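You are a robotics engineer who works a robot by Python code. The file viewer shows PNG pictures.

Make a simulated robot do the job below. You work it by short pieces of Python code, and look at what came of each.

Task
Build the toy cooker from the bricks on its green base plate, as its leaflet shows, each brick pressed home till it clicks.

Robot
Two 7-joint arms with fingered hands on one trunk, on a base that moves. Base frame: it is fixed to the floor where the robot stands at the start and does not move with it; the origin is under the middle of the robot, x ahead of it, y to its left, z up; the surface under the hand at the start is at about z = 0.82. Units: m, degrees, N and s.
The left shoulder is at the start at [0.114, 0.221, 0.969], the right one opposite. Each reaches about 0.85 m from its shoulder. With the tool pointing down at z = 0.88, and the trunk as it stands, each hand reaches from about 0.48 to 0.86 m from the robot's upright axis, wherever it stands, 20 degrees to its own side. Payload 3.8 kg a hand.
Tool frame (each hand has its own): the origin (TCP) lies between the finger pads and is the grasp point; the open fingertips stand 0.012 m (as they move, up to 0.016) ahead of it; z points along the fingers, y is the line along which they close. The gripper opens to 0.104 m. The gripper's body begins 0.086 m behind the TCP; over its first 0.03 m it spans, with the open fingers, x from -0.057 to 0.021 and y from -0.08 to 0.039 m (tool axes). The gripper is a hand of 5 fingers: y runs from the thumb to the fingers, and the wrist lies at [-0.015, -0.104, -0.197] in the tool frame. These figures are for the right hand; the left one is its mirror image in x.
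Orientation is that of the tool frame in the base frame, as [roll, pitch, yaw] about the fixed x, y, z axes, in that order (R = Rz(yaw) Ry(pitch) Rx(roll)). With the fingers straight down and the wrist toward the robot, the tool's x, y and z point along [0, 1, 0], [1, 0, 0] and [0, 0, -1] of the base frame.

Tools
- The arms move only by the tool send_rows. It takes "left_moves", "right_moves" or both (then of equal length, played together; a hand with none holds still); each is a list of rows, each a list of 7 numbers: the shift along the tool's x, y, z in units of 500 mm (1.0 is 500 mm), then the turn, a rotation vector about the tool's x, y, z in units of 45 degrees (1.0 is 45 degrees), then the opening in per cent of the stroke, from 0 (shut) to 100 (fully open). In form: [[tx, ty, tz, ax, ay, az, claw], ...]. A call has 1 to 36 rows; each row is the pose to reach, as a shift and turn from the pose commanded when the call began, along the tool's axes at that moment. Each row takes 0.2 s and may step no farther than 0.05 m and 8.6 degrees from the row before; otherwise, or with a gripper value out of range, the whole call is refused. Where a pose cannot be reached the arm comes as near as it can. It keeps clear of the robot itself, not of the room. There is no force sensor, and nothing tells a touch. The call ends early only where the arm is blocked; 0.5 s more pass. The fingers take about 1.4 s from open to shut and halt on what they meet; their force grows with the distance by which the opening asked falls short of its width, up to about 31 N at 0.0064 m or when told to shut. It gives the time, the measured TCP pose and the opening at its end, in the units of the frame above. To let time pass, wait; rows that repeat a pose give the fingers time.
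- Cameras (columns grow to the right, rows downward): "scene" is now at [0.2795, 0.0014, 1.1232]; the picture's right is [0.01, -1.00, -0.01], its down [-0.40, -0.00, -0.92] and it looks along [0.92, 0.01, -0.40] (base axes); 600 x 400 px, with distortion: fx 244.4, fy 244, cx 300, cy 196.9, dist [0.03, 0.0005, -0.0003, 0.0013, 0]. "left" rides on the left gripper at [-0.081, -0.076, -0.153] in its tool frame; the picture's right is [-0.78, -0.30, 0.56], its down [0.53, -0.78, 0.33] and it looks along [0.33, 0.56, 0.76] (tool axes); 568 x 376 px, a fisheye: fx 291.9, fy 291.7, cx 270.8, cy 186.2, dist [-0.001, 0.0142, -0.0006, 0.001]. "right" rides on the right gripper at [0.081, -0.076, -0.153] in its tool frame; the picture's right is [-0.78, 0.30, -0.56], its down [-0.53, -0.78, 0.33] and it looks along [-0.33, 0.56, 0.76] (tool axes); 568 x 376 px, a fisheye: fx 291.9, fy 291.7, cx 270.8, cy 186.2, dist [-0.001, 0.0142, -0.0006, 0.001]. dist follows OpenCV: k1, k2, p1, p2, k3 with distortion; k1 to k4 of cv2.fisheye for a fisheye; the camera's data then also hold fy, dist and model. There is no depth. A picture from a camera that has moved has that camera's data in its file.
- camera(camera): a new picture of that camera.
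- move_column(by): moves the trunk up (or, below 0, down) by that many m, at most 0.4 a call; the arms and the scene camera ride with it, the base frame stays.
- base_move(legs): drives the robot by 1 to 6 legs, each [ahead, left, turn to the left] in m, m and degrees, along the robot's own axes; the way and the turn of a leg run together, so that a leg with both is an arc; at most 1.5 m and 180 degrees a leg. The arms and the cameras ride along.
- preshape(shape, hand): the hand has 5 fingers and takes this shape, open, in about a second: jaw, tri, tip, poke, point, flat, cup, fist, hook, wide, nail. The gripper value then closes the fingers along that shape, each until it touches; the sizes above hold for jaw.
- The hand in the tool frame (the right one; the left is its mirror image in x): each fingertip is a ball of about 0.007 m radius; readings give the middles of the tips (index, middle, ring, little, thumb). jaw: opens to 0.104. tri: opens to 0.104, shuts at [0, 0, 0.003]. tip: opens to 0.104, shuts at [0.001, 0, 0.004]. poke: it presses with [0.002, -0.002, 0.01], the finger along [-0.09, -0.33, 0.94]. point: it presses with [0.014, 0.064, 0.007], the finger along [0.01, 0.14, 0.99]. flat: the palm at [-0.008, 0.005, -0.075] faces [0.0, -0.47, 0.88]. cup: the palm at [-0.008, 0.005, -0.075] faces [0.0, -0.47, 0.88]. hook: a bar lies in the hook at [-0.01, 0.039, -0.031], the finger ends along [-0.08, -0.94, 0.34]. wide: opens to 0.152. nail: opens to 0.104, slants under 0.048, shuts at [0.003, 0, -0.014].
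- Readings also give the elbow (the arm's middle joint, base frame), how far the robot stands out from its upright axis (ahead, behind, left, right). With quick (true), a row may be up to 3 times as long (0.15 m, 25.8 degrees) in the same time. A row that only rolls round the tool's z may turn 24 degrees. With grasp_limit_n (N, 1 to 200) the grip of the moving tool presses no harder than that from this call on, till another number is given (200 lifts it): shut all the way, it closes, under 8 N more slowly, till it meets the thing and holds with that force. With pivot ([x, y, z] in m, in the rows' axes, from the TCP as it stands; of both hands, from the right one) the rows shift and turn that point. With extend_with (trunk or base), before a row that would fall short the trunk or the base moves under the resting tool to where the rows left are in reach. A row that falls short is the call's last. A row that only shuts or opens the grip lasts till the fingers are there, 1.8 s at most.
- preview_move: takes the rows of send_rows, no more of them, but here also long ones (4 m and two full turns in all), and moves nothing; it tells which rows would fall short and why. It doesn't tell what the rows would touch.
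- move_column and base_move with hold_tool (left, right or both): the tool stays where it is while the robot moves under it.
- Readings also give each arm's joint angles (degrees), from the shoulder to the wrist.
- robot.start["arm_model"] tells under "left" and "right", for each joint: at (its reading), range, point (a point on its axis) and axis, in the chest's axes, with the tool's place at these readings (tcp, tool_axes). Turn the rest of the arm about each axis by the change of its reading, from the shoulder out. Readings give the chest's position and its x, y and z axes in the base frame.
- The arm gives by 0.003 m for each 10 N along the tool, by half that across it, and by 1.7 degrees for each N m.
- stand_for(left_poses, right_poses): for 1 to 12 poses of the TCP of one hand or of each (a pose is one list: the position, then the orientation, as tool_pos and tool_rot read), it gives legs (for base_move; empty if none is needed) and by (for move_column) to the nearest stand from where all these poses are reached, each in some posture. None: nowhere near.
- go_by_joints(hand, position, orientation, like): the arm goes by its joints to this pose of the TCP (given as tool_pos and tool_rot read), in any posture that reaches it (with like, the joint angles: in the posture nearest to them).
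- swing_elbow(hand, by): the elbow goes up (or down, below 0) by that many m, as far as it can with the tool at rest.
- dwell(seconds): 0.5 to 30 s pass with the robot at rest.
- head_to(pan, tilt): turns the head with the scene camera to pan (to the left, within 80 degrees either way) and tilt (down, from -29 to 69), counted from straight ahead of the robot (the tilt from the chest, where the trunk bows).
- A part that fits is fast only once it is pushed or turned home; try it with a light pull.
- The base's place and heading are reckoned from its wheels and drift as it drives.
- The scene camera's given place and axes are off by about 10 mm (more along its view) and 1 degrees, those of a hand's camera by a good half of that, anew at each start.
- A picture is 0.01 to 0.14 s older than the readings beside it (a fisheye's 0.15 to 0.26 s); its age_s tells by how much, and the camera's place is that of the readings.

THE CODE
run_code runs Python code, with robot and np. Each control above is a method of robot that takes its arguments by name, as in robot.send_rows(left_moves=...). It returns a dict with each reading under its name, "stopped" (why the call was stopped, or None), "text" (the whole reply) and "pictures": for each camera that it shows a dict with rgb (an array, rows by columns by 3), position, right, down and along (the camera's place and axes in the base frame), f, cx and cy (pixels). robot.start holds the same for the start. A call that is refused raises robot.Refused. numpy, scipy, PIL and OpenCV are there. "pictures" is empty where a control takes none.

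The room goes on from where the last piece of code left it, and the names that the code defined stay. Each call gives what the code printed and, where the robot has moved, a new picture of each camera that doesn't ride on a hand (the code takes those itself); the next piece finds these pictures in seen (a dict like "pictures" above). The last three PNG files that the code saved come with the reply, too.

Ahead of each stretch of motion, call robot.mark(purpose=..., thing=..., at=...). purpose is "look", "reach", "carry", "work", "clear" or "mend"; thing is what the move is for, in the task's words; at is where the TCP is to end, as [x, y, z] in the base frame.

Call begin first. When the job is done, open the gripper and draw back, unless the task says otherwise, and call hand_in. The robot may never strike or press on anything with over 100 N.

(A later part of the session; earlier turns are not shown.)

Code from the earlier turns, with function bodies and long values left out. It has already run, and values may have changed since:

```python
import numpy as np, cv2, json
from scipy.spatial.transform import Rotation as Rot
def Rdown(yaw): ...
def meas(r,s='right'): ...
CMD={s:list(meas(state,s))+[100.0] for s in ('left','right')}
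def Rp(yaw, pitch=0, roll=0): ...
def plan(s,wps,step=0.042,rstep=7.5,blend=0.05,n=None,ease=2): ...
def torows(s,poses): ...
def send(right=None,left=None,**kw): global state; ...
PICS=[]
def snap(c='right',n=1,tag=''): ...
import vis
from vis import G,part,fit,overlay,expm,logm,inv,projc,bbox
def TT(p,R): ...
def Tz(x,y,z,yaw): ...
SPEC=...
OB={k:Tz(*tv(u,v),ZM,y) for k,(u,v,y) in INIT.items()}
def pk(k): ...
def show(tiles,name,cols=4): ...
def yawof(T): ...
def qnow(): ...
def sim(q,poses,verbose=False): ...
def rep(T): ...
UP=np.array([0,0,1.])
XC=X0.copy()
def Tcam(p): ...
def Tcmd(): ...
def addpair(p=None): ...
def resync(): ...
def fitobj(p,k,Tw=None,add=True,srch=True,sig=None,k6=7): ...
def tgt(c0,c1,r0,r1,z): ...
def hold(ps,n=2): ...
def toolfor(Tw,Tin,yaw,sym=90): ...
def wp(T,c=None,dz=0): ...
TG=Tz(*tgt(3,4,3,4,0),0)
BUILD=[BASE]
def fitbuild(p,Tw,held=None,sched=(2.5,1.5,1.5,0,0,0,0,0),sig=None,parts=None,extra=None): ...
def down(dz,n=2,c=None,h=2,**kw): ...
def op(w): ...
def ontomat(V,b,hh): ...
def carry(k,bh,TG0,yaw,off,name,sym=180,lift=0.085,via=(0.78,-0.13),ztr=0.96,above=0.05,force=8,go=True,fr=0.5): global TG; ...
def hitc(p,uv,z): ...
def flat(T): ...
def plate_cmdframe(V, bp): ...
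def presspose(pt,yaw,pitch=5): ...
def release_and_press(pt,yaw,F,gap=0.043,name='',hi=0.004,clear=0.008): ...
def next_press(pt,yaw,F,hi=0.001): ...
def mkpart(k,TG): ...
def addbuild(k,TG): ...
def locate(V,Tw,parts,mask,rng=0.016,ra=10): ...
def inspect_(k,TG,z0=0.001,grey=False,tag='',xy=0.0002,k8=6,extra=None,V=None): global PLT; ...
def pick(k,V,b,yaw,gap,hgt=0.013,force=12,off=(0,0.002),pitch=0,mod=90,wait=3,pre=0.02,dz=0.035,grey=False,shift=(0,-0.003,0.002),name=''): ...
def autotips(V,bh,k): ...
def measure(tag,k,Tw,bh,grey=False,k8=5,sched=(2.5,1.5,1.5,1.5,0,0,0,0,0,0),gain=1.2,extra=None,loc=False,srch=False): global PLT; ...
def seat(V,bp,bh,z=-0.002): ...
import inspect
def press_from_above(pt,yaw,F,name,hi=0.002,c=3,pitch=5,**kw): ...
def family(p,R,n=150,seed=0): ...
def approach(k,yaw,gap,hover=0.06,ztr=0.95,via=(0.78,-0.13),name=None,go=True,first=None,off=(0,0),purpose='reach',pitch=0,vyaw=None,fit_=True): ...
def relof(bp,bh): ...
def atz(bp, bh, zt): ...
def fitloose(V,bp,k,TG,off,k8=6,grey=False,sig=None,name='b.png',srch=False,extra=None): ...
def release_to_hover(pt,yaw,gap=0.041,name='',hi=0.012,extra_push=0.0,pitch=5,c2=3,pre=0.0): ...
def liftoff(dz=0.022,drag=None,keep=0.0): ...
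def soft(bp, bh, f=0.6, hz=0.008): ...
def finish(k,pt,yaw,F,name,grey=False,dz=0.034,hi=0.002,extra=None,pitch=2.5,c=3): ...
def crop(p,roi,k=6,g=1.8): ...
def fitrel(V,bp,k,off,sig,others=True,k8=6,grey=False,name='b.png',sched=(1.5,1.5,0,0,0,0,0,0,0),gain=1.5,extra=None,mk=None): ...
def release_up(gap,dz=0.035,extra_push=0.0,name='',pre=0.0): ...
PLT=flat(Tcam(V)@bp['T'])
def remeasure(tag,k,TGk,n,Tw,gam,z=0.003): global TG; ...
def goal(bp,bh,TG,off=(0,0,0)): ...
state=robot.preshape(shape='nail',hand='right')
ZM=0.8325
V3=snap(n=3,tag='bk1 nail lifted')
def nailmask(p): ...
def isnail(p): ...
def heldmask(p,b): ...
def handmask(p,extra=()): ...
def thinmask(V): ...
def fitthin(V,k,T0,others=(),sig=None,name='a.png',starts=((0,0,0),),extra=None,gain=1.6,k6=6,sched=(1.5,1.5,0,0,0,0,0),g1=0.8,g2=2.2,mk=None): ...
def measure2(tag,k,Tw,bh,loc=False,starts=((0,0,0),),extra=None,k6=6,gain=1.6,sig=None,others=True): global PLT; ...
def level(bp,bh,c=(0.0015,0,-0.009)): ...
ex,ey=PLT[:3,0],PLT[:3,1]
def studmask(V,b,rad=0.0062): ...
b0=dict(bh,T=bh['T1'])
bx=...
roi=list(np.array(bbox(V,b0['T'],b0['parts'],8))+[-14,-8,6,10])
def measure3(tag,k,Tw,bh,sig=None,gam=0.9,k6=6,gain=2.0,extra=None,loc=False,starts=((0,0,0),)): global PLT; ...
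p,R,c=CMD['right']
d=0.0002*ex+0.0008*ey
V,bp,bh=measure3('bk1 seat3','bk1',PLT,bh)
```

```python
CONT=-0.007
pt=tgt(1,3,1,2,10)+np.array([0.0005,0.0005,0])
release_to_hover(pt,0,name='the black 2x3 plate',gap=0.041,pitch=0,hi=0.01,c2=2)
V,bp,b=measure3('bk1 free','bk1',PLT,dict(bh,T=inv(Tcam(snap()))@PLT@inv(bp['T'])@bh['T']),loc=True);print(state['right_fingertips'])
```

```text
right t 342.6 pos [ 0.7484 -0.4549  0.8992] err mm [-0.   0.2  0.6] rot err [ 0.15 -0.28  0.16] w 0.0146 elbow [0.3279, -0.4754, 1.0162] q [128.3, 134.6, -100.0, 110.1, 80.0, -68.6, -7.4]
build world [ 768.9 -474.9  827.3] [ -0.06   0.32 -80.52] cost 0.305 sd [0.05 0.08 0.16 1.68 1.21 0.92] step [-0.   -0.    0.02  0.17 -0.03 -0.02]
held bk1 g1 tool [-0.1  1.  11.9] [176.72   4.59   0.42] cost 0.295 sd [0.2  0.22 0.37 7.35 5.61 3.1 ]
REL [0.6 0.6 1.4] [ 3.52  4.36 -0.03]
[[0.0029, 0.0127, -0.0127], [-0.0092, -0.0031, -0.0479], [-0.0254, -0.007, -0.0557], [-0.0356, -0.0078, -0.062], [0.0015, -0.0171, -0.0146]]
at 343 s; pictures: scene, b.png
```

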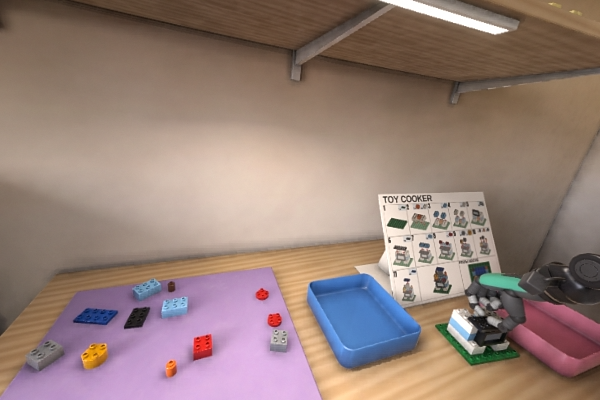

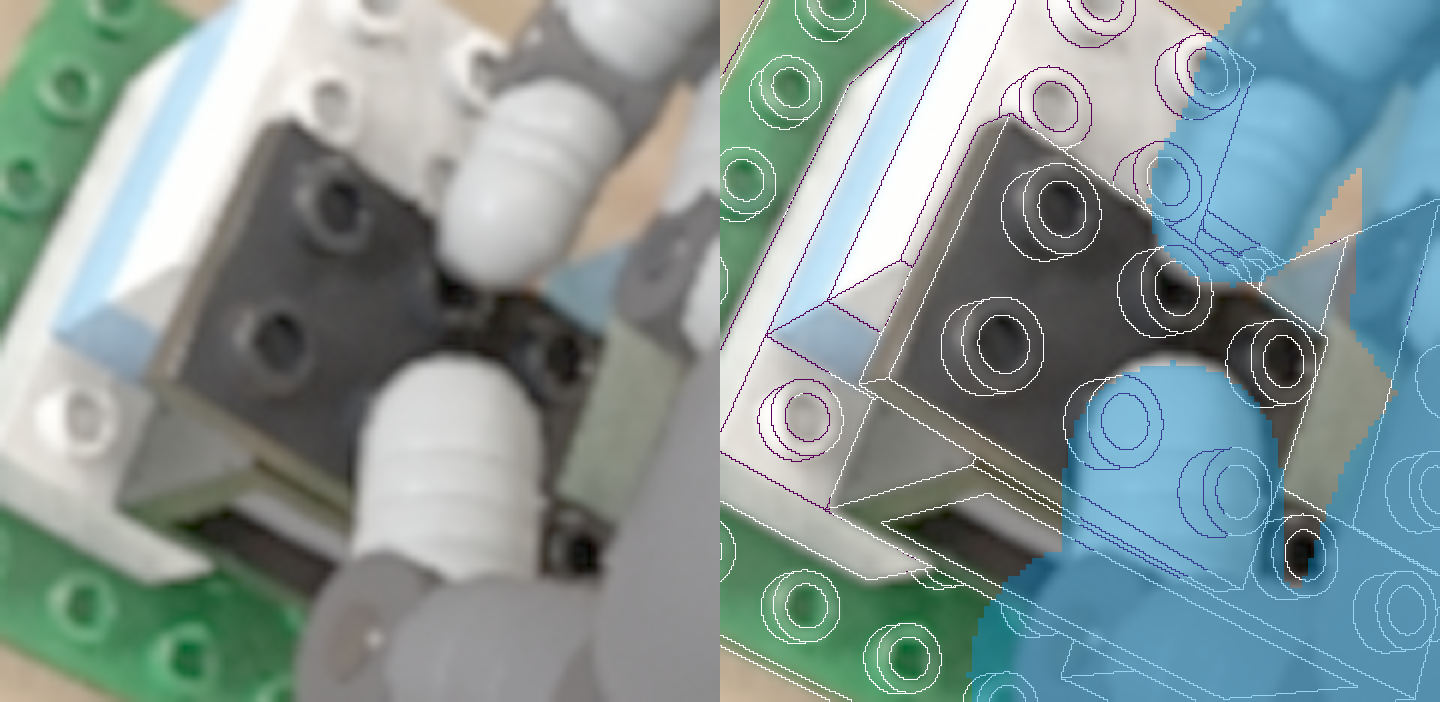

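```python
def inspect2(k,TG,z0=0.0005,gam=0.9,xy=0.0002,extra=None,k8=6,V=None):
    global PLT
    V=snap(n=3,tag=k+' insp') if V is None else V;G['gam']=1.0
    Tw=locate(V,PLT,BUILD+[mkpart(k,TG)],heldmask(V,None));hb=dict(T=inv(Tcam(V))@Tw@TG,parts=pk(k))
    bp,o1,mk1=fitbuild(V,Tw,hb,sched=(2.5,1.5,1.5,0,0,0,0),extra=extra,sig=[0.004,0.004,0.002,0.006,0.006,0.05]);PLT=flat(Tcam(V)@bp['T'])
    G['gam']=gam;b=fitrel(V,bp,k,(0,0,z0),[xy,xy,0.003,0.06,0.06,0.005],mk=thinmask(V),sched=(1.5,0,0,0,0,0,0),gain=1.8,k8=k8,extra=extra);G['gam']=1.0
    rel=inv(bp['T']@TG)@b['T'];hx,hy,_=vis.dims(pk(k)[0])
    cs=np.array([[x,y,0,1] for x in(-hx,hx) for y in(-hy,hy)]);print('corner gaps mm',[(np.round((TG@c)[:2]*1000).tolist(),round(float((rel@c)[2])*1000,1)) for c in cs])
    return V,bp,b
def finish2(k,pt,yaw,F,name,dz=0.03,hi=0.003,pitch=0,c=2,extra=None):
    r=press_from_above(pt,yaw,F,name,hi=hi,pitch=pitch,c=c,grasp_limit_n=200)
    p=meas(r)[0];pc=presspose(pt,yaw)[0];print('press: tcp over nominal contact mm',np.round((p-pc)*1000,1),[r['right_fingertips'][i] for i in (0,1,4)])
    robot.mark(purpose='clear',thing=name,at=[float(x) for x in p+dz*UP])
    liftoff(dz)
    return inspect2(k,TG,extra=extra)
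V,bp,b=finish2('bk1',pt,0,36,'the black 2x3 plate',dz=0.035)
```

```text
right t 344.9 pos [ 0.751  -0.4525  0.8841] err mm [1.3 1.8 6.4] rot err [ 0.1  -0.59 -0.18] w 0.0039 elbow [0.3283, -0.472, 1.0091] q [128.2, 135.1, -101.9, 110.2, 79.1, -66.2, -6.9]
press: tcp over nominal contact mm [ 1.3  1.8 -4.4] [[0.0053, 0.0066, -0.017], [-0.0097, -0.0037, -0.0489], [0.0031, -0.0068, -0.0184]]
right t 346.6 pos [ 0.7499 -0.4531  0.9196] err mm [-1.1 -0.6  0.5] rot err [ 0.05 -0.3  -0.28] w 0.0019 elbow [0.334, -0.4738, 1.0199] q [127.9, 133.0, -96.5, 110.4, 80.8, -71.5, -5.5]
build world [ 768.5 -475.5  828. ] [ -0.33   0.12 -80.69] cost 0.350 sd [0.05 0.07 0.17 1.7  1.28 0.94] step [ 0.   -0.    0.    0.   -0.02 -0.02]
REL bk1 [ 0.6 -0.4 -0.1] [-1.84  0.4  -0.07] cost 0.304 sd [ 0.12  0.17  0.37  8.99 11.28  3.55] tool [-2.  -3.4 33.4] [-177.71    0.45    0.02]
corner gaps mm [([-0.0, -0.0], -0.8), ([-0.0, -32.0], 0.2), ([-48.0, -0.0], -0.5), ([-48.0, -32.0], 0.6)]
at 347 s; pictures: scene, b.png
```

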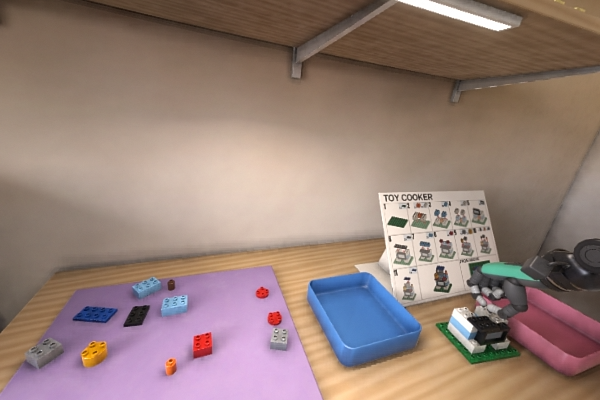

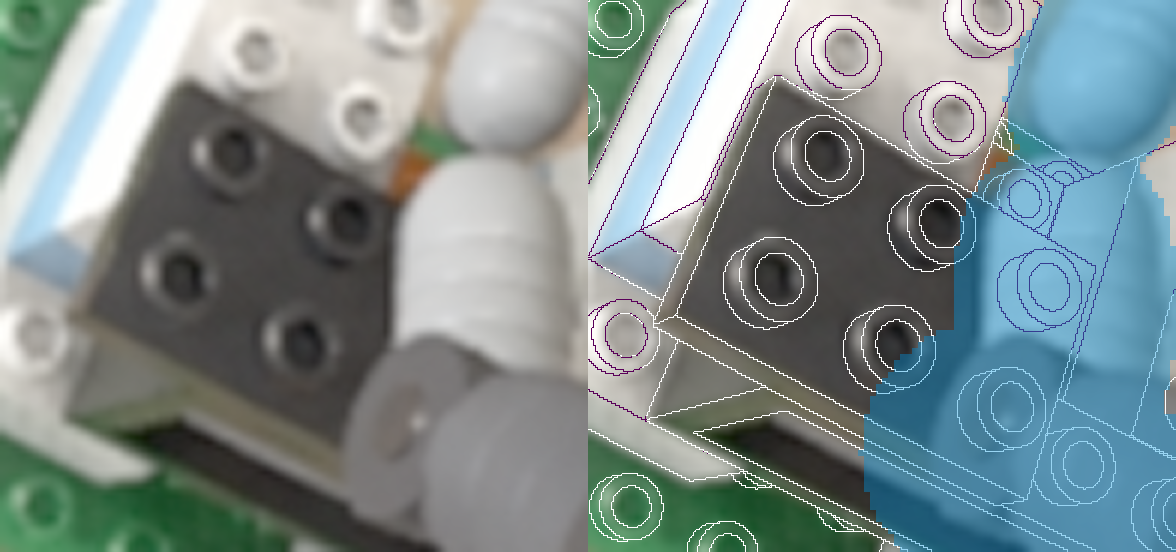

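```python
addbuild('bk1',TG);PLT[2,3]=0.8277
def ray_tool(p,u,v):
    d=vis.raytab(p)[int(v*3+1),int(u*3+1)].astype(float);return XC[:3,3],XC[:3,:3]@d
def onx(p,u,v,x):
    o,d=ray_tool(p,u,v);return np.round((o+d*(x-o[0])/d[0])*1000,1)
print('closed: thumb IP',onx(V3,253.75,297,0.010),'index DIP',onx(V3,293.75,178.75,0.0095),'PIP',onx(V3,321,145,0.0095))
Vo=[p for p in PICS if p['tag']=='bk1 nail down'][-1]
print('open42: thumb IP',onx(Vo,253.5,310.5,0.010),'index DIP',onx(Vo,302,166,0.008))
# neighbours from stored pictures
for k,tags in (('lb3',['win hover']),('bk2',['win hover','bk1 nail open']),('blue',['bk1 hover','bk1 nail open']),('lb4',['win hover','bk1 hover']),('brown',['win hover']),('yel',['bk1 hover','bk1 nail open']),('grey2',['bk1 hover']),('o11',['win hover','bk1 hover'])):
    for tg in tags:
        p=[q for q in PICS if q['tag']==tg][-1];T0=OB[k].copy();T0[2,3]=0.832
        try:
            bb,t=fitobj(p,k,T0,add=False,sig=[0.01,0.01,0.0015,0.005,0.005,0.2]);Tn=ontomat(p,bb,SPEC[k][2]*G['hp']);print('   ->',rep(Tn),' was',rep(OB[k]))
        except Exception as e: print(k,tg,e)
```

```text
closed: thumb IP [ 10.  -45.4 -24.5] index DIP [  9.5  28.3 -23.5] PIP [  9.5  44.8 -43.1]
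open42: thumb IP [ 10.  -52.2 -28.5] index DIP [  8.   38.4 -25.9]
lb3 world [824.8 200.2 832. ] [ -0.26  -0.04 106.1 ] tool [81.2 45.4 74.8] [179.67  -0.2  -14.07] cost 0.234 step 0.0
   -> [ 789.3 -363.4  832.5] [  0.     0.   113.55]  was [825.1 200.1 831.6] [  0.     0.   106.15]
bk2 world [804.8 267.5 828.5] [-0.23 -0.03  8.25] tool [149.1  27.8  78.7] [179.54   0.14  83.78] cost 0.138 step 0.0
   -> [ 757.1 -297.6  832.5] [ 0.    0.   15.69]  was [803.5 266.1 831.6] [0.   0.   8.09]
bk2 world [805.3 264.6 828.5] [0.15 0.03 8.81] tool [ 2.  89.3 46.3] [-179.99    0.     99.99] cost 0.124 step 0.0
   -> [ 876.5 -445.3  832.5] [ 0.    0.   -0.51]  was [803.5 266.1 831.6] [0.   0.   8.09]
blue world [807.1 345.8 830.5] [-0.01 -0.31 84.04] tool [ 84.8 116.8  56.6] [-177.24   -0.85   23.7 ] cost 0.129 step 0.01
   -> [ 880.9 -343.1  832.5] [ 0.    0.   75.78]  was [804.8 342.7 828.3] [ 0.    0.   84.53]
blue world [807.6 345.3 829.8] [-0.03 -0.16 83.94] tool [ 77.6 117.5  45.2] [179.9    0.03  24.86] cost 0.127 step 0.01
   -> [ 896.5 -348.6  832.5] [ 0.    0.   74.62]  was [804.8 342.7 828.3] [ 0.    0.   84.53]
lb4 world [880.  283.9 831.7] [  0.26  -0.21 -40.14] tool [162.8 103.5  75.3] [-179.81    0.46  132.17] cost 0.200 step 0.02
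   -> [ 835.3 -268.3  832.5] [  0.    0.  -32.7]  was [880.2 283.7 831.6] [  0.     0.   -40.06]
lb4 world [879.4 282.9 831.9] [  0.03  -0.08 -40.43] tool [  2.9 166.5  57.9] [177.51  -1.54 148.21] cost 0.272 step 0.0
   -> [ 953.5 -426.9  832.5] [  0.     0.   -48.73]  was [880.2 283.7 831.6] [  0.     0.   -40.06]
brown world [894.1 235.  827.3] [ 0.14 -0.23  1.62] tool [113.4 115.9  79.5] [179.92   0.36  90.41] cost 0.104 step 0.11
   -> [ 852.9 -319.2  832.5] [0.   0.   9.06]  was [889.5 233.2 828.3] [0.  0.  1.5]
yel world [713.4 285.5 831.7] [ 0.08 -0.14 -3.93] tool [55.9  9.4 49.8] [179.02  -2.67 111.7 ] cost 0.311 step 0.01
   -> [ 769.  -396.5  832.5] [  0.     0.   -12.22]  was [715.4 286.8 831.6] [ 0.    0.   -3.45]
yel world [714.2 285.3 830.5] [ 0.1  -0.13 -3.65] tool [50.9  9.7 44.4] [179.97   0.19 112.45] cost 0.279 step 0.01
   -> [ 773.8 -402.8  832.5] [  0.     0.   -12.97]  was [715.4 286.8 831.6] [ 0.    0.   -3.45]
grey2 world [718.7 364.6 831.7] [  0.21  -0.11 -25.69] tool [129.7  38.5  51.2] [178.18  -2.1  133.47] cost 0.203 step 0.01
   -> [ 788.  -303.6  832.5] [  0.     0.   -33.99]  was [720.4 365.2 831.6] [  0.     0.   -25.51]
o11 world [688.1 153.5 830.9] [-0.05  0.1  -7.8 ] tool [ 39.3 -92.9  76.1] [179.76   0.07  99.83] cost 0.266 step 0.0
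   -> [ 652.3 -430.9  832.5] [ 0.    0.   -0.36]  was [687.5 152.6 828.3] [  0.     0.   -10.62]
o11 world [687.5 151.  831.3] [  0.    -0.11 -13.59] tool [-64.3 -56.3  46.9] [178.49  -2.48 121.37] cost 0.322 step 0.01
   -> [ 715.5 -555.5  832.5] [  0.     0.   -21.89]  was [687.5 152.6 828.3] [  0.     0.   -10.62]
at 347 s; pictures: none, as the robot has not moved
```

```python
for k,v in dict(lb3=(824.8,200.2,106.1),bk2=(803.5,266,8.5),blue=(806.5,345,84),lb4=(880,283.5,-40.2),brown=(891,233.5,0),yel=(714,285.5,-3.8),grey2=(718.7,364.6,-25.7),o11=(687.7,152,0)).items():
    OB[k]=Tz(v[0]/1000,v[1]/1000,ZM,v[2])
approach('bk2',95.5,0.040,name='second black 2x3 plate',off=(0.0142,0.001),hover=0.035,via=(0.77,-0.14),ztr=0.945,go=False)
```

```text
23 bad 0 minelbow 1.022 margin 15 end elbow [ 0.65  -0.12   1.104] q [ 102   18 -100   56  119  -52  -40]
every row is in reach
at 347 s; pictures: scene
```

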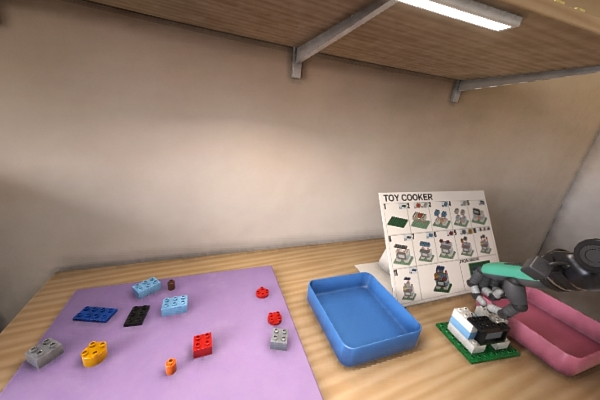

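```python
V,b=approach('bk2',95.5,0.040,name='second black 2x3 plate',off=(0.0142,0.001),hover=0.035,via=(0.77,-0.14),ztr=0.945)
print(state['right_fingertips'])
```

```text
23 bad 0 minelbow 1.022 margin 15 end elbow [ 0.65  -0.12   1.104] q [ 102   18 -100   56  119  -52  -40]
every row is in reach
right t 351.6 pos [0.7904 0.266  0.8677] err mm [1.1 0.4 0.2] rot err [0.1  0.01 0.1 ] w 0.0393 elbow [0.6499, -0.1198, 1.1008] q [101.4, 17.8, -98.8, 55.5, 118.2, -52.4, -39.9]
bk2 world [803.9 268.5 831.8] [-0.02 -1.    8.21] tool [-14.1   0.8  37.3] [-179.99    0.92  177.38] cost 0.117 step 0.01
[[0.0022, 0.0265, -0.0143], [-0.008, -0.0041, -0.0469], [-0.0251, -0.0071, -0.0562], [-0.0359, -0.0086, -0.0623], [0.0025, -0.0282, -0.0148]]
at 352 s; pictures: scene, a.png
```

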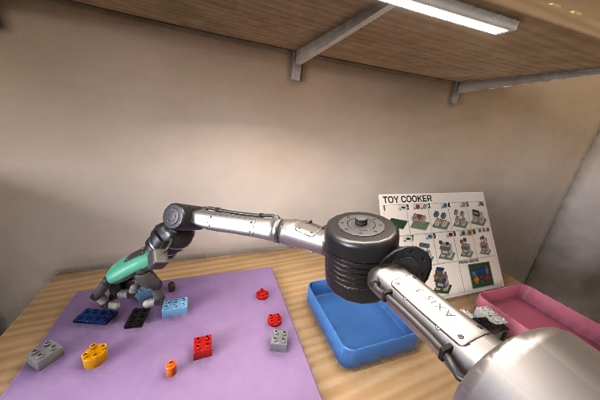

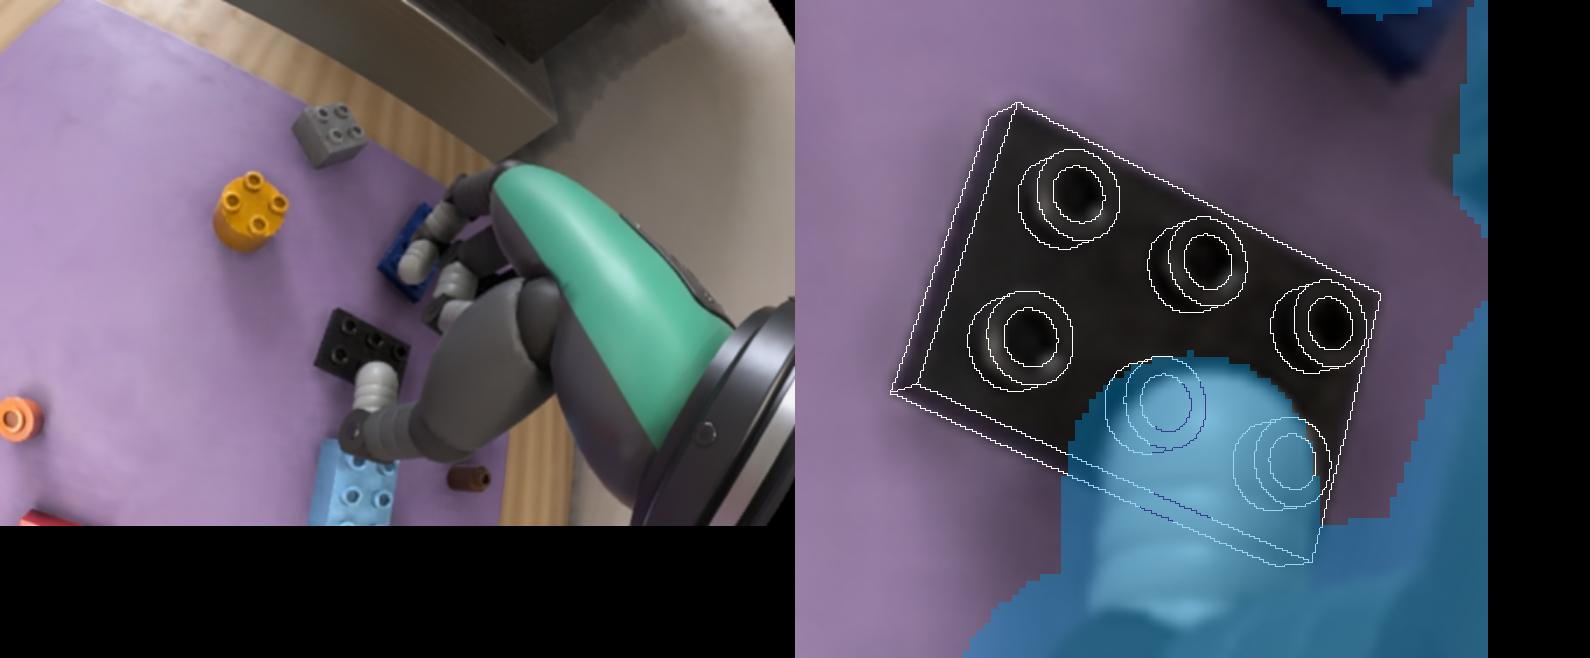

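```python
b3,t=fitobj(V,'lb3',add=False,srch=False,sig=[0.004,0.004,0.002,0.005,0.005,0.05]);Tt=XC@b3['T']
print(np.round(np.array([(Tt@[x,y_,0.0192,1])[:3] for x in(-.024,.024) for y_ in(-.016,.016)])*1000,1))
b4,t4=fitobj(V,'blue',add=False,srch=False,sig=[0.004,0.004,0.002,0.005,0.005,0.05]);Tt=XC@b4['T']
print(np.round(np.array([(Tt@[x,y_,0.0064,1])[:3] for x in(-.032,.032) for y_ in(-.016,.016)])*1000,1))
show([t,t4],'a.png',2)
```

```text
lb3 world [823.6 200.4 836.2] [ -0.17  -0.04 106.47] tool [-27.1 -68.8  32.9] [179.91   0.08  79.12] cost 0.356 step 0.01
[[-47.3 -89.4  13.7]
 [-15.8 -95.4  13.8]
 [-38.2 -42.3  13.7]
 [ -6.8 -48.3  13.7]]
blue world [804.2 342.9 834.7] [ 0.03 -0.13 84.15] tool [-21.7  74.9  34.3] [-179.89    0.14  101.44] cost 0.118 step 0.09
[[-31.   40.3  28. ]
 [  0.4  46.7  28. ]
 [-43.7 103.1  27.9]
 [-12.3 109.4  27.8]]
at 352 s; pictures: a.png
```

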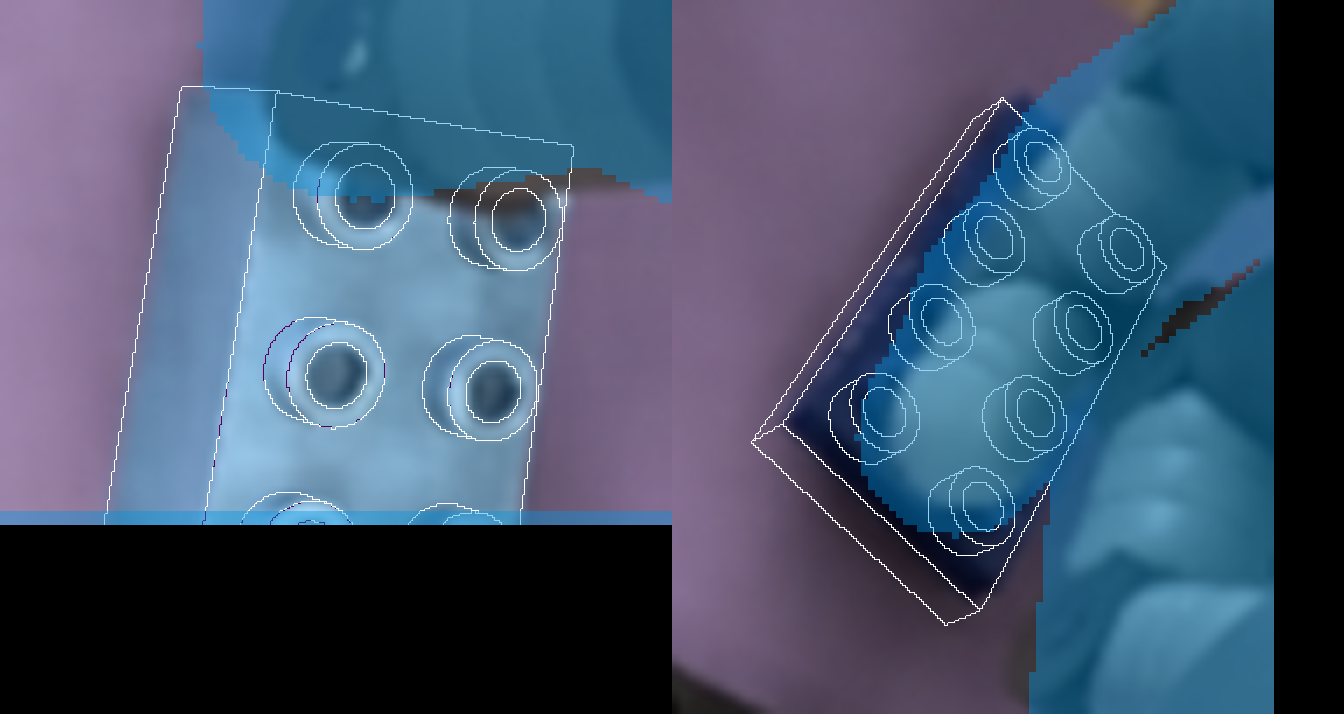

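```python
T=Tcam(V)@b['T'];Tt=XC@b['T']
R=Rdown(94.5);pg=CMD['right'][0]+CMD['right'][1]@np.r_[0.002,-0.0002,0];pg[2]=0.8245;c=CMD['right'][2]
r=send(hold([(pg+UP*z,R,c) for z in (0.036,0.024,0.012,0.005,0.001,0)],1));print(r['right_fingertips'])
V1=snap(n=2,tag='bk2 down')
if meas(r)[0][2]-pg[2]>0.0007:
    r=send([(pg,R,0)]*2,grasp_limit_n=5);print(r['right_fingertips'])
V2=snap(n=3,tag='bk2 nail closed');show([cv2.resize(v['rgb'][130:376,180:380],None,fx=3.5,fy=3.5,interpolation=cv2.INTER_CUBIC) for v in (V1,V2)],'a.png',2)
```

```text
right t 353.3 pos [0.7884 0.2667 0.8254] err mm [1.  1.4 0.9] rot err [0.1  0.01 0.  ] w 0.0389 elbow [0.6474, -0.1177, 1.0786] q [97.0, 17.5, -98.9, 55.1, 115.9, -48.6, -40.1]
[[0.0022, 0.0265, -0.0143], [-0.008, -0.0041, -0.0469], [-0.0251, -0.0071, -0.0562], [-0.0359, -0.0086, -0.0623], [0.0025, -0.0282, -0.0148]]
right t 354.2 pos [0.7882 0.2667 0.8256] err mm [0.8 1.4 1.1] rot err [0.1  0.01 0.  ] w 0.0284 elbow [0.6474, -0.1177, 1.0786] q [97.0, 17.5, -98.9, 55.1, 115.9, -48.7, -40.0]
[[0.0014, 0.0195, -0.0136], [-0.008, -0.0041, -0.0469], [-0.0251, -0.0071, -0.0562], [-0.0359, -0.0086, -0.0623], [0.0017, -0.0236, -0.0143]]
at 354 s; pictures: scene, a.png
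```

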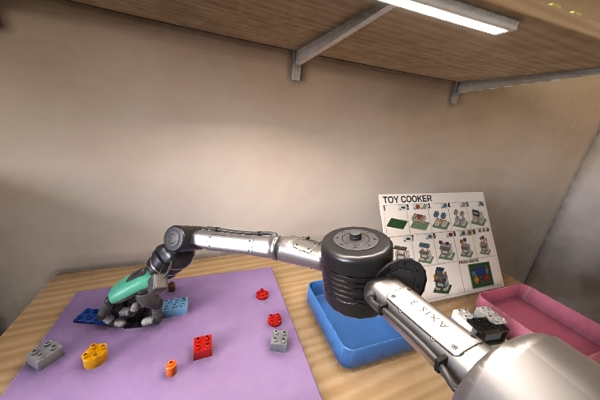

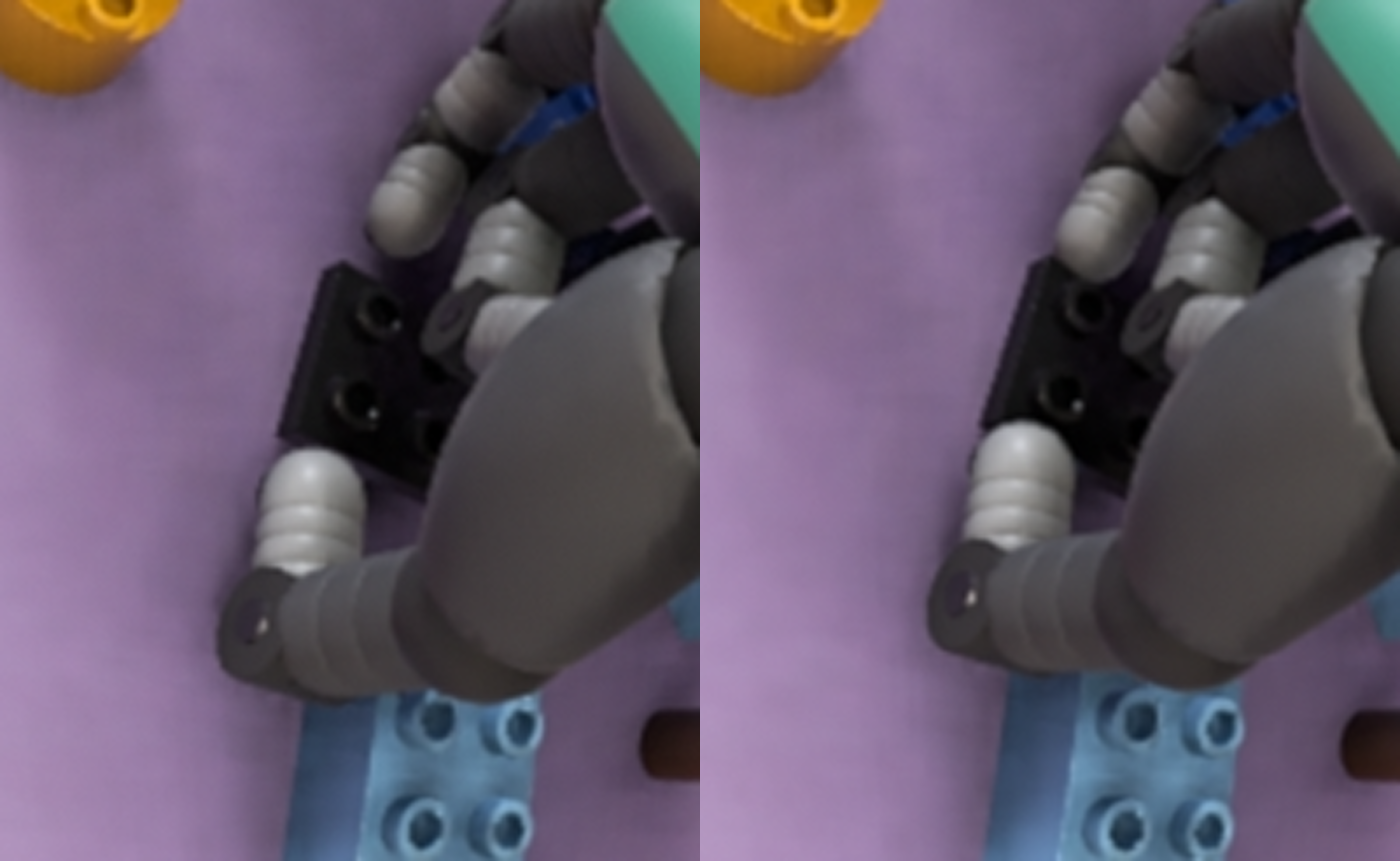

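```python
robot.mark(purpose='carry',thing='second black 2x3 plate',at=[float(x) for x in (PLT@np.r_[tgt(4,6,1,2,9)+[-0.015,0,-0.006],1])[:3]])
pm=meas(state)[0];HT=inv(XC)@inv(TT(pm,R))@T
r=send(hold([(pg+UP*z,R,0) for z in (0.0,0.004,0.012,0.02,0.028)]));print(r['right_fingertips'])
V3=snap(n=3,tag='bk2 nail lifted')
bh1=fitthin(V1,'bk2',HT,name=None,g2=None,starts=((0,0,0),(0.001,-0.001,-0.002)),sig=[0.004,0.004,0.001,0.005,0.005,0.1])
bh=fitthin(V3,'bk2',bh1['T'],starts=((0,0,0),(0,-0.001,0.001),(0,0,0.003)),sig=[0.004,0.004,0.003,0.04,0.15,0.1],g2=None,gain=2.2)
```

```text
right t 355.8 pos [0.7886 0.2645 0.8525] err mm [ 1.2 -0.8  0. ] rot err [0.1  0.01 0.  ] w 0.0265 elbow [0.6478, -0.1197, 1.0967] q [100.8, 18.2, -100.3, 56.8, 117.9, -49.9, -38.6]
[[0.0023, 0.0204, -0.0136], [-0.0079, -0.003, -0.0579], [-0.0252, -0.0049, -0.0647], [-0.037, -0.0063, -0.0687], [0.0021, -0.0218, -0.0149]]
   [-16.2   0.1  -6.6] [-179.93    1.    175.91] 0.207
   [-16.   -0.1  -7.1] [179.99   1.05 175.92] 0.207
held bk2 g1 tool [-16.2   0.1  -6.6] [-179.93    1.    175.91] cost 0.207 sd [0.22 0.25 0.43 4.59 4.64 4.11]
   [-16.7   0.6  -7.3] [179.84   7.23 178.71] 0.196
   [-16.7   0.7  -7.1] [179.81   6.75 178.59] 0.197
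   [-16.7   0.8  -6.9] [179.72   6.59 178.55] 0.198
held bk2 g1 tool [-16.7   0.6  -7.3] [179.84   7.23 178.71] cost 0.196 sd [ 0.33  0.48  0.81 11.27 17.96  7.42]
at 356 s; pictures: scene, a.png
```

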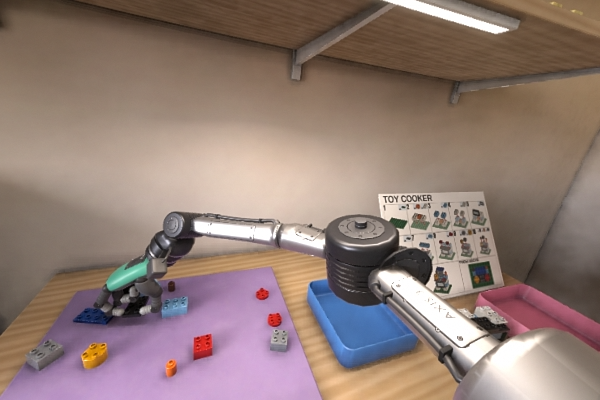

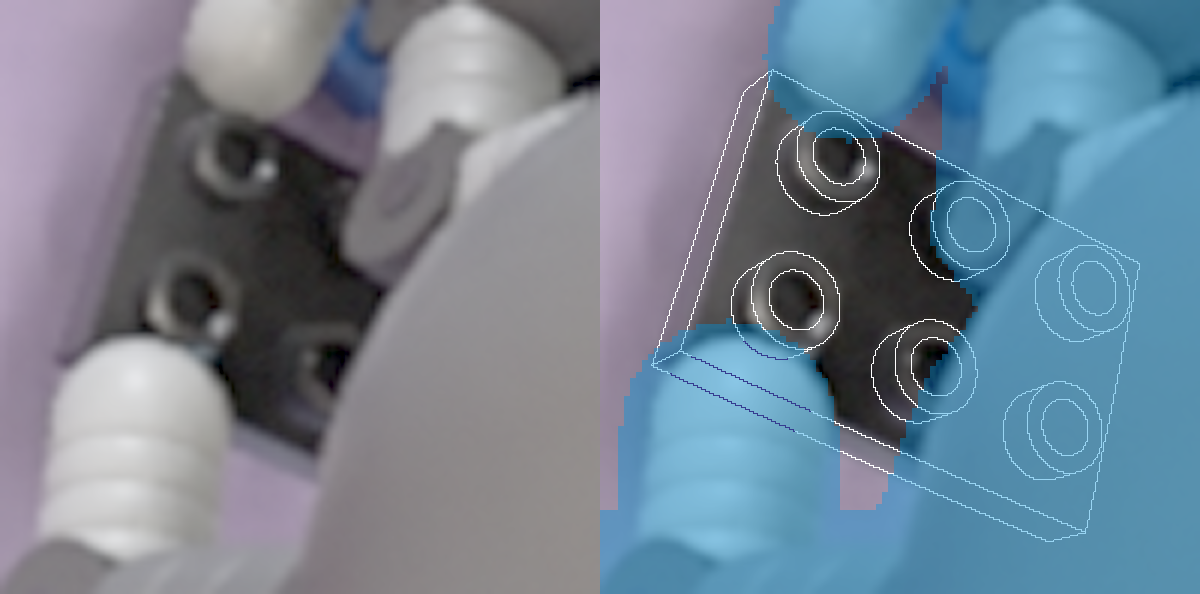

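```python
TG0=Tz(*tgt(4,6,1,2,9),0)
carry('bk2',bh,TG0,yawof(PLT)+90,off=(0.003,-0.001,0.018),name='second black 2x3 plate',sym=180,fr=0.5,via=(0.765,-0.16),lift=0.06,ztr=0.95,above=0.025,force=5)
V,bp,bh=measure3('bk2 over','bk2',PLT,bh,loc=True,starts=((0,0,0),(0,0,-0.003),(0,0,0.003)),sig=[0.004,0.004,0.004,0.04,0.2,0.1])
print(state['right_fingertips'])
```

```text
43 bad 23 minelbow 1.064 margin 1 end elbow [ 0.333 -0.489  1.095] q [  86  130  -86  108  -86   43 -171]
right hand would fall short: row 21, 22, 23, 24, 25, 26, 27 (row 21: joint 6, 7 at its end (1 is at the shoulder); short by 0.015 m and 6.0 degrees; another posture of the arm reaches the last pose; with extend_with the robot looks for a place from which the rows are in reach)
Traceback (most recent call last):
  File "code187", line 2, in <module>
    carry('bk2',bh,TG0,yawof(PLT)+90,off=(0.003,-0.001,0.018),name='second black 2x3 plate',sym=180,fr=0.5,via=(0.765,-0.16),lift=0.06,ztr=0.95,above=0.025,force=5)
    ~~~~~^^^^^^^^^^^^^^^^^^^^^^^^^^^^^^^^^^^^^^^^^^^^^^^^^^^^^^^^^^^^^^^^^^^^^^^^^^^^^^^^^^^^^^^^^^^^^^^^^^^^^^^^^^^^^^^^^^^^^^^^^^^^^^^^^^^^^^^^^^^^^^^^^^^^^^^^^^^
  File "code72", line 10, in carry
    if not t.startswith('every row'): raise RuntimeError('not in reach')
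                                      ^^^^^^^^^^^^^^^^^^^^^^^^^^^^^^^^^^
RuntimeError: not in reach
at 356 s; pictures: scene
```

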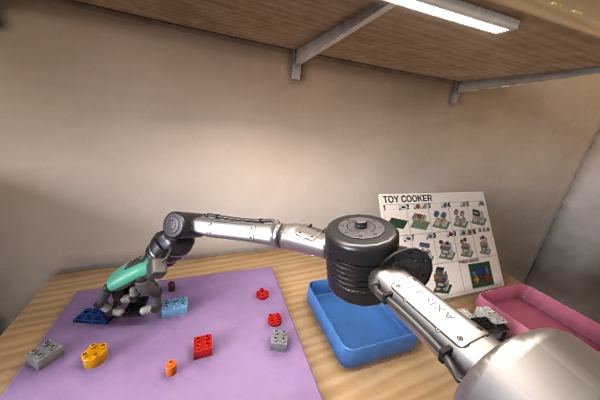

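```python
def tyaw(): return (yawof(Tcmd())-90+180)%360-180
exec(inspect.getsource(carry).replace('y0=yawof(Tcmd())-90','y0=tyaw()').replace('def carry','def carry'),globals()) if False else None
def carry(k,bh,TG0,yaw,off,name,sym=180,lift=0.085,via=(0.78,-0.13),ztr=0.96,above=0.05,force=8,go=True,fr=0.5,vyaw=None):
    global TG
    Tin=XC@bh['T'];Th,sa=toolfor(PLT@TT(off,np.eye(3))@TG0,Tin,yaw,sym);TG=TG0@Tz(0,0,0,sa)
    p0,R0,c=CMD['right'];y0=tyaw()
    ps=hold(plan('right',[(p0+lift*UP,R0,c),(np.r_[via,ztr],Rdown(y0+(yaw-y0)*fr if vyaw is None else vyaw),c),wp(Th,c,above+0.03),wp(Th,c,0.012),wp(Th,c)],blend=0.06,ease=2))
    q_,txt=sim(qnow(),ps);print(len(ps),txt);t=robot.preview_move(right_moves=torows('right',ps[:36]))['text'].split('\n')[0];print(t)
    if not go: return
    if not t.startswith('every row') or float(txt.split('minelbow ')[1].split()[0])<0.98 or q_[0]<0.8: raise RuntimeError('not in reach or odd posture')
    robot.mark(purpose='carry',thing=name,at=[float(x) for x in Th[:3,3]-PLT[:3,:3]@np.array(off)])
    return send(ps,grasp_limit_n=force)
def approach(k,yaw,gap,hover=0.06,ztr=0.95,via=(0.78,-0.13),name=None,go=True,first=None,off=(0,0),purpose='reach',pitch=0,vyaw=None,fit_=True):
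    p=OB[k][:3,3].copy();p[2]=ZM;R=Rp(yaw,pitch);p=p+Rdown(yaw)@np.r_[off,0];y0=tyaw()
    p0=CMD['right'][0];c=op(gap);wps=[]
    if first is not None: wps+=first
    elif p0[2]<ztr-0.02: wps.append((np.r_[p0[:2],ztr],CMD['right'][1],None))
    wps+=[(np.r_[via,ztr+0.01],Rdown((y0+yaw)/2 if vyaw is None else vyaw),c),(p+(hover+0.045)*UP,R,c),(p+hover*UP,R,c)]
    ps=hold(plan('right',wps,blend=0.07));q_,txt=sim(qnow(),ps);print(len(ps),txt)
    t=robot.preview_move(right_moves=torows('right',ps[:36]))['text'].split('\n')[0];print(t)
    if not go: return None
    if not t.startswith('every row') or float(txt.split('minelbow ')[1].split()[0])<0.98 or q_[0]<0.8: raise RuntimeError('not in reach or odd posture')
    robot.mark(purpose=purpose,thing=name or k,at=[float(x) for x in p+0.014*UP])
    send(ps);V=snap(n=3,tag=k+' hover');addpair();addpair(V);resync()
    if not fit_: return V,None
    b,t=fitobj(V,k);show([cv2.resize(V['rgb'],None,fx=1.4,fy=1.4),t],'a.png',2)
    return V,b
carry('bk2',bh,TG0,yawof(PLT)+90,off=(0.003,-0.001,0.018),name='second black 2x3 plate',sym=180,fr=0.5,via=(0.765,-0.16),lift=0.06,ztr=0.95,above=0.025,force=5)
V,bp,bh=measure3('bk2 over','bk2',PLT,bh,loc=True,starts=((0,0,0),(0,0,-0.003),(0,0,0.003)),sig=[0.004,0.004,0.004,0.04,0.2,0.1])
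print(state['right_fingertips'])
```

```text
25 bad 0 minelbow 1.003 margin 14 end elbow [ 0.345 -0.473  1.003] q [ 134  133 -100   99   86  -73  -13]
every row is in reach
right t 360.9 pos [ 0.7526 -0.4895  0.8987] err mm [-0.4 -1.8  0.5] rot err [-0.17  0.28  0.31] w 0.0264 elbow [0.3453, -0.4741, 1.0119] q [130.5, 131.9, -98.7, 98.4, 88.0, -71.7, -13.4]
build world [ 768.3 -475.3  827.3] [ -0.    -0.25 -80.72] cost 0.366 sd [0.05 0.06 0.12 0.93 0.96 0.86] step [ 0.   -0.01  0.03  0.15 -0.16 -0.17]
   [-14.2  -3.  -13.4] [176.62   8.68 179.29] 0.21
   [-14.   -3.2 -13.5] [176.62   7.59 179.84] 0.213
   [-13.9  -2.5 -12.6] [178.17  13.11 179.24] 0.272
held bk2 g1 tool [-14.2  -3.  -13.4] [176.62   8.68 179.29] cost 0.210 sd [ 0.24  0.48  0.69 10.23 12.39  6.24]
REL [ 2.7 -4.2 25.3] [-3.62 -1.31 -0.26]
[[0.0023, 0.0204, -0.0136], [-0.0079, -0.003, -0.0579], [-0.0252, -0.0049, -0.0647], [-0.037, -0.0063, -0.0687], [0.0021, -0.0218, -0.0149]]
at 361 s; pictures: scene, b.png
```

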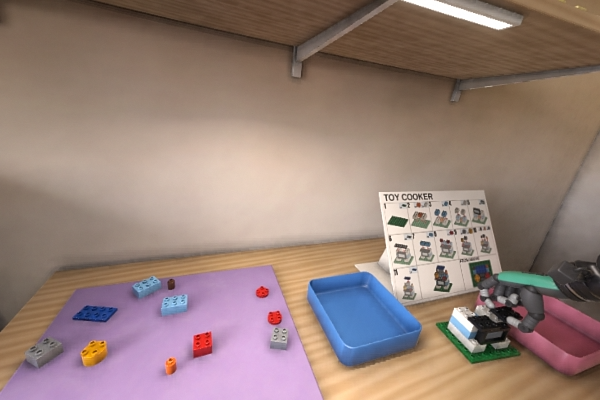

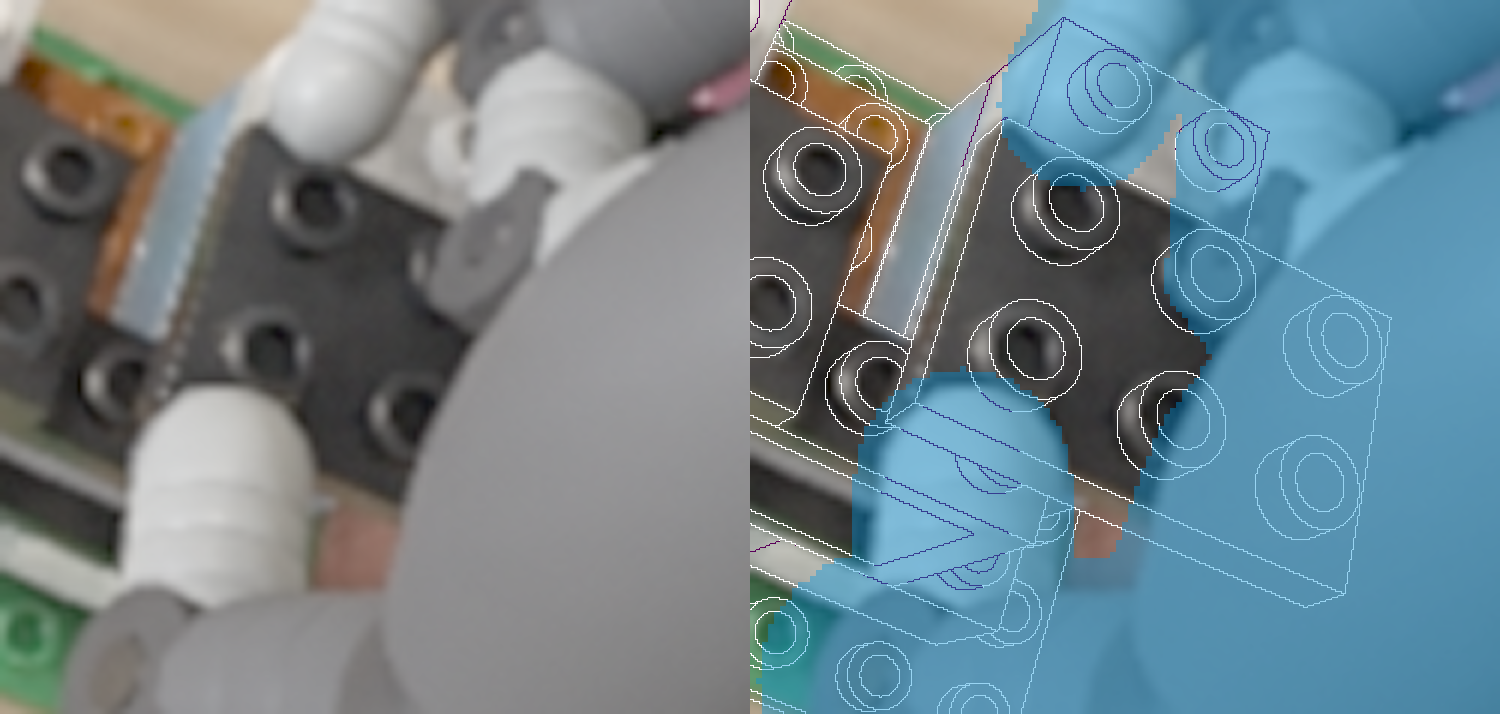

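```python
def fitcon(V,k,Tt,sig,others=(),gam=0.9,mk=None,sched=(1.5,0,0,0,0,0,0,0,0)):
    G['gam']=gam;bb=dict(T=inv(XC)@Tt,parts=pk(k),sig=sig);o=fit(V,[bb]+[dict(x,free=False) for x in others],thinmask(V) if mk is None else mk,sched=sched,margin=6);G['gam']=1.0
    print('tool',rep(XC@bb['T']),'cost %.3f'%o['cost'],'sd',np.round(np.sqrt(np.diag(bb['C']))*1000,2));return bb
def Tin(x,y,z,r,p_,w): return TT(np.array([x,y,z])/1000,Rot.from_euler('xyz',[r,p_,w],degrees=True).as_matrix())
res=[]
for tilt in (5,10,15):
    bb=fitcon(V,'bk2',Tin(-16.3,0,-5.5-18*np.sin(np.radians(tilt)),180,tilt,179),[0.003,0.0002,0.003,0.01,0.1,0.05],[bp]);res.append(bb);print('   REL',rep(relof(bp,bb)))
roi=[245,185,335,285]
A_,B_=crop(V3,roi,6,2.2),crop(V,roi,6,2.2);mix=np.stack([A_.mean(2),B_.mean(2),B_.mean(2)],2).astype(np.uint8)
show([A_,B_,mix]+[overlay(V,[bp,x],roi,6,None,2.2)[1] for x in res],'a.png',3)
```

```text
tool [-16.4  -0.1  -8.7] [179.85   9.26 178.45] cost 0.217 sd [ 0.17  0.18  0.35  6.68 13.81  5.47]
   REL [ 4.3 -1.3 20.4] [-0.28 -1.89  0.58]
tool [-16.5  -0.   -8.9] [-179.68   11.62  178.72] cost 0.200 sd [ 0.15  0.18  0.35  6.06 12.2   4.82]
   REL [ 4.4 -1.2 20.6] [ 0.15 -4.25  0.32]
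tool [-16.5  -0.1  -8.9] [-179.72   11.82  178.72] cost 0.200 sd [ 0.15  0.18  0.35  6.14 12.45  4.93]
   REL [ 4.4 -1.3 20.6] [ 0.12 -4.45  0.32]
at 361 s; pictures: a.png
```

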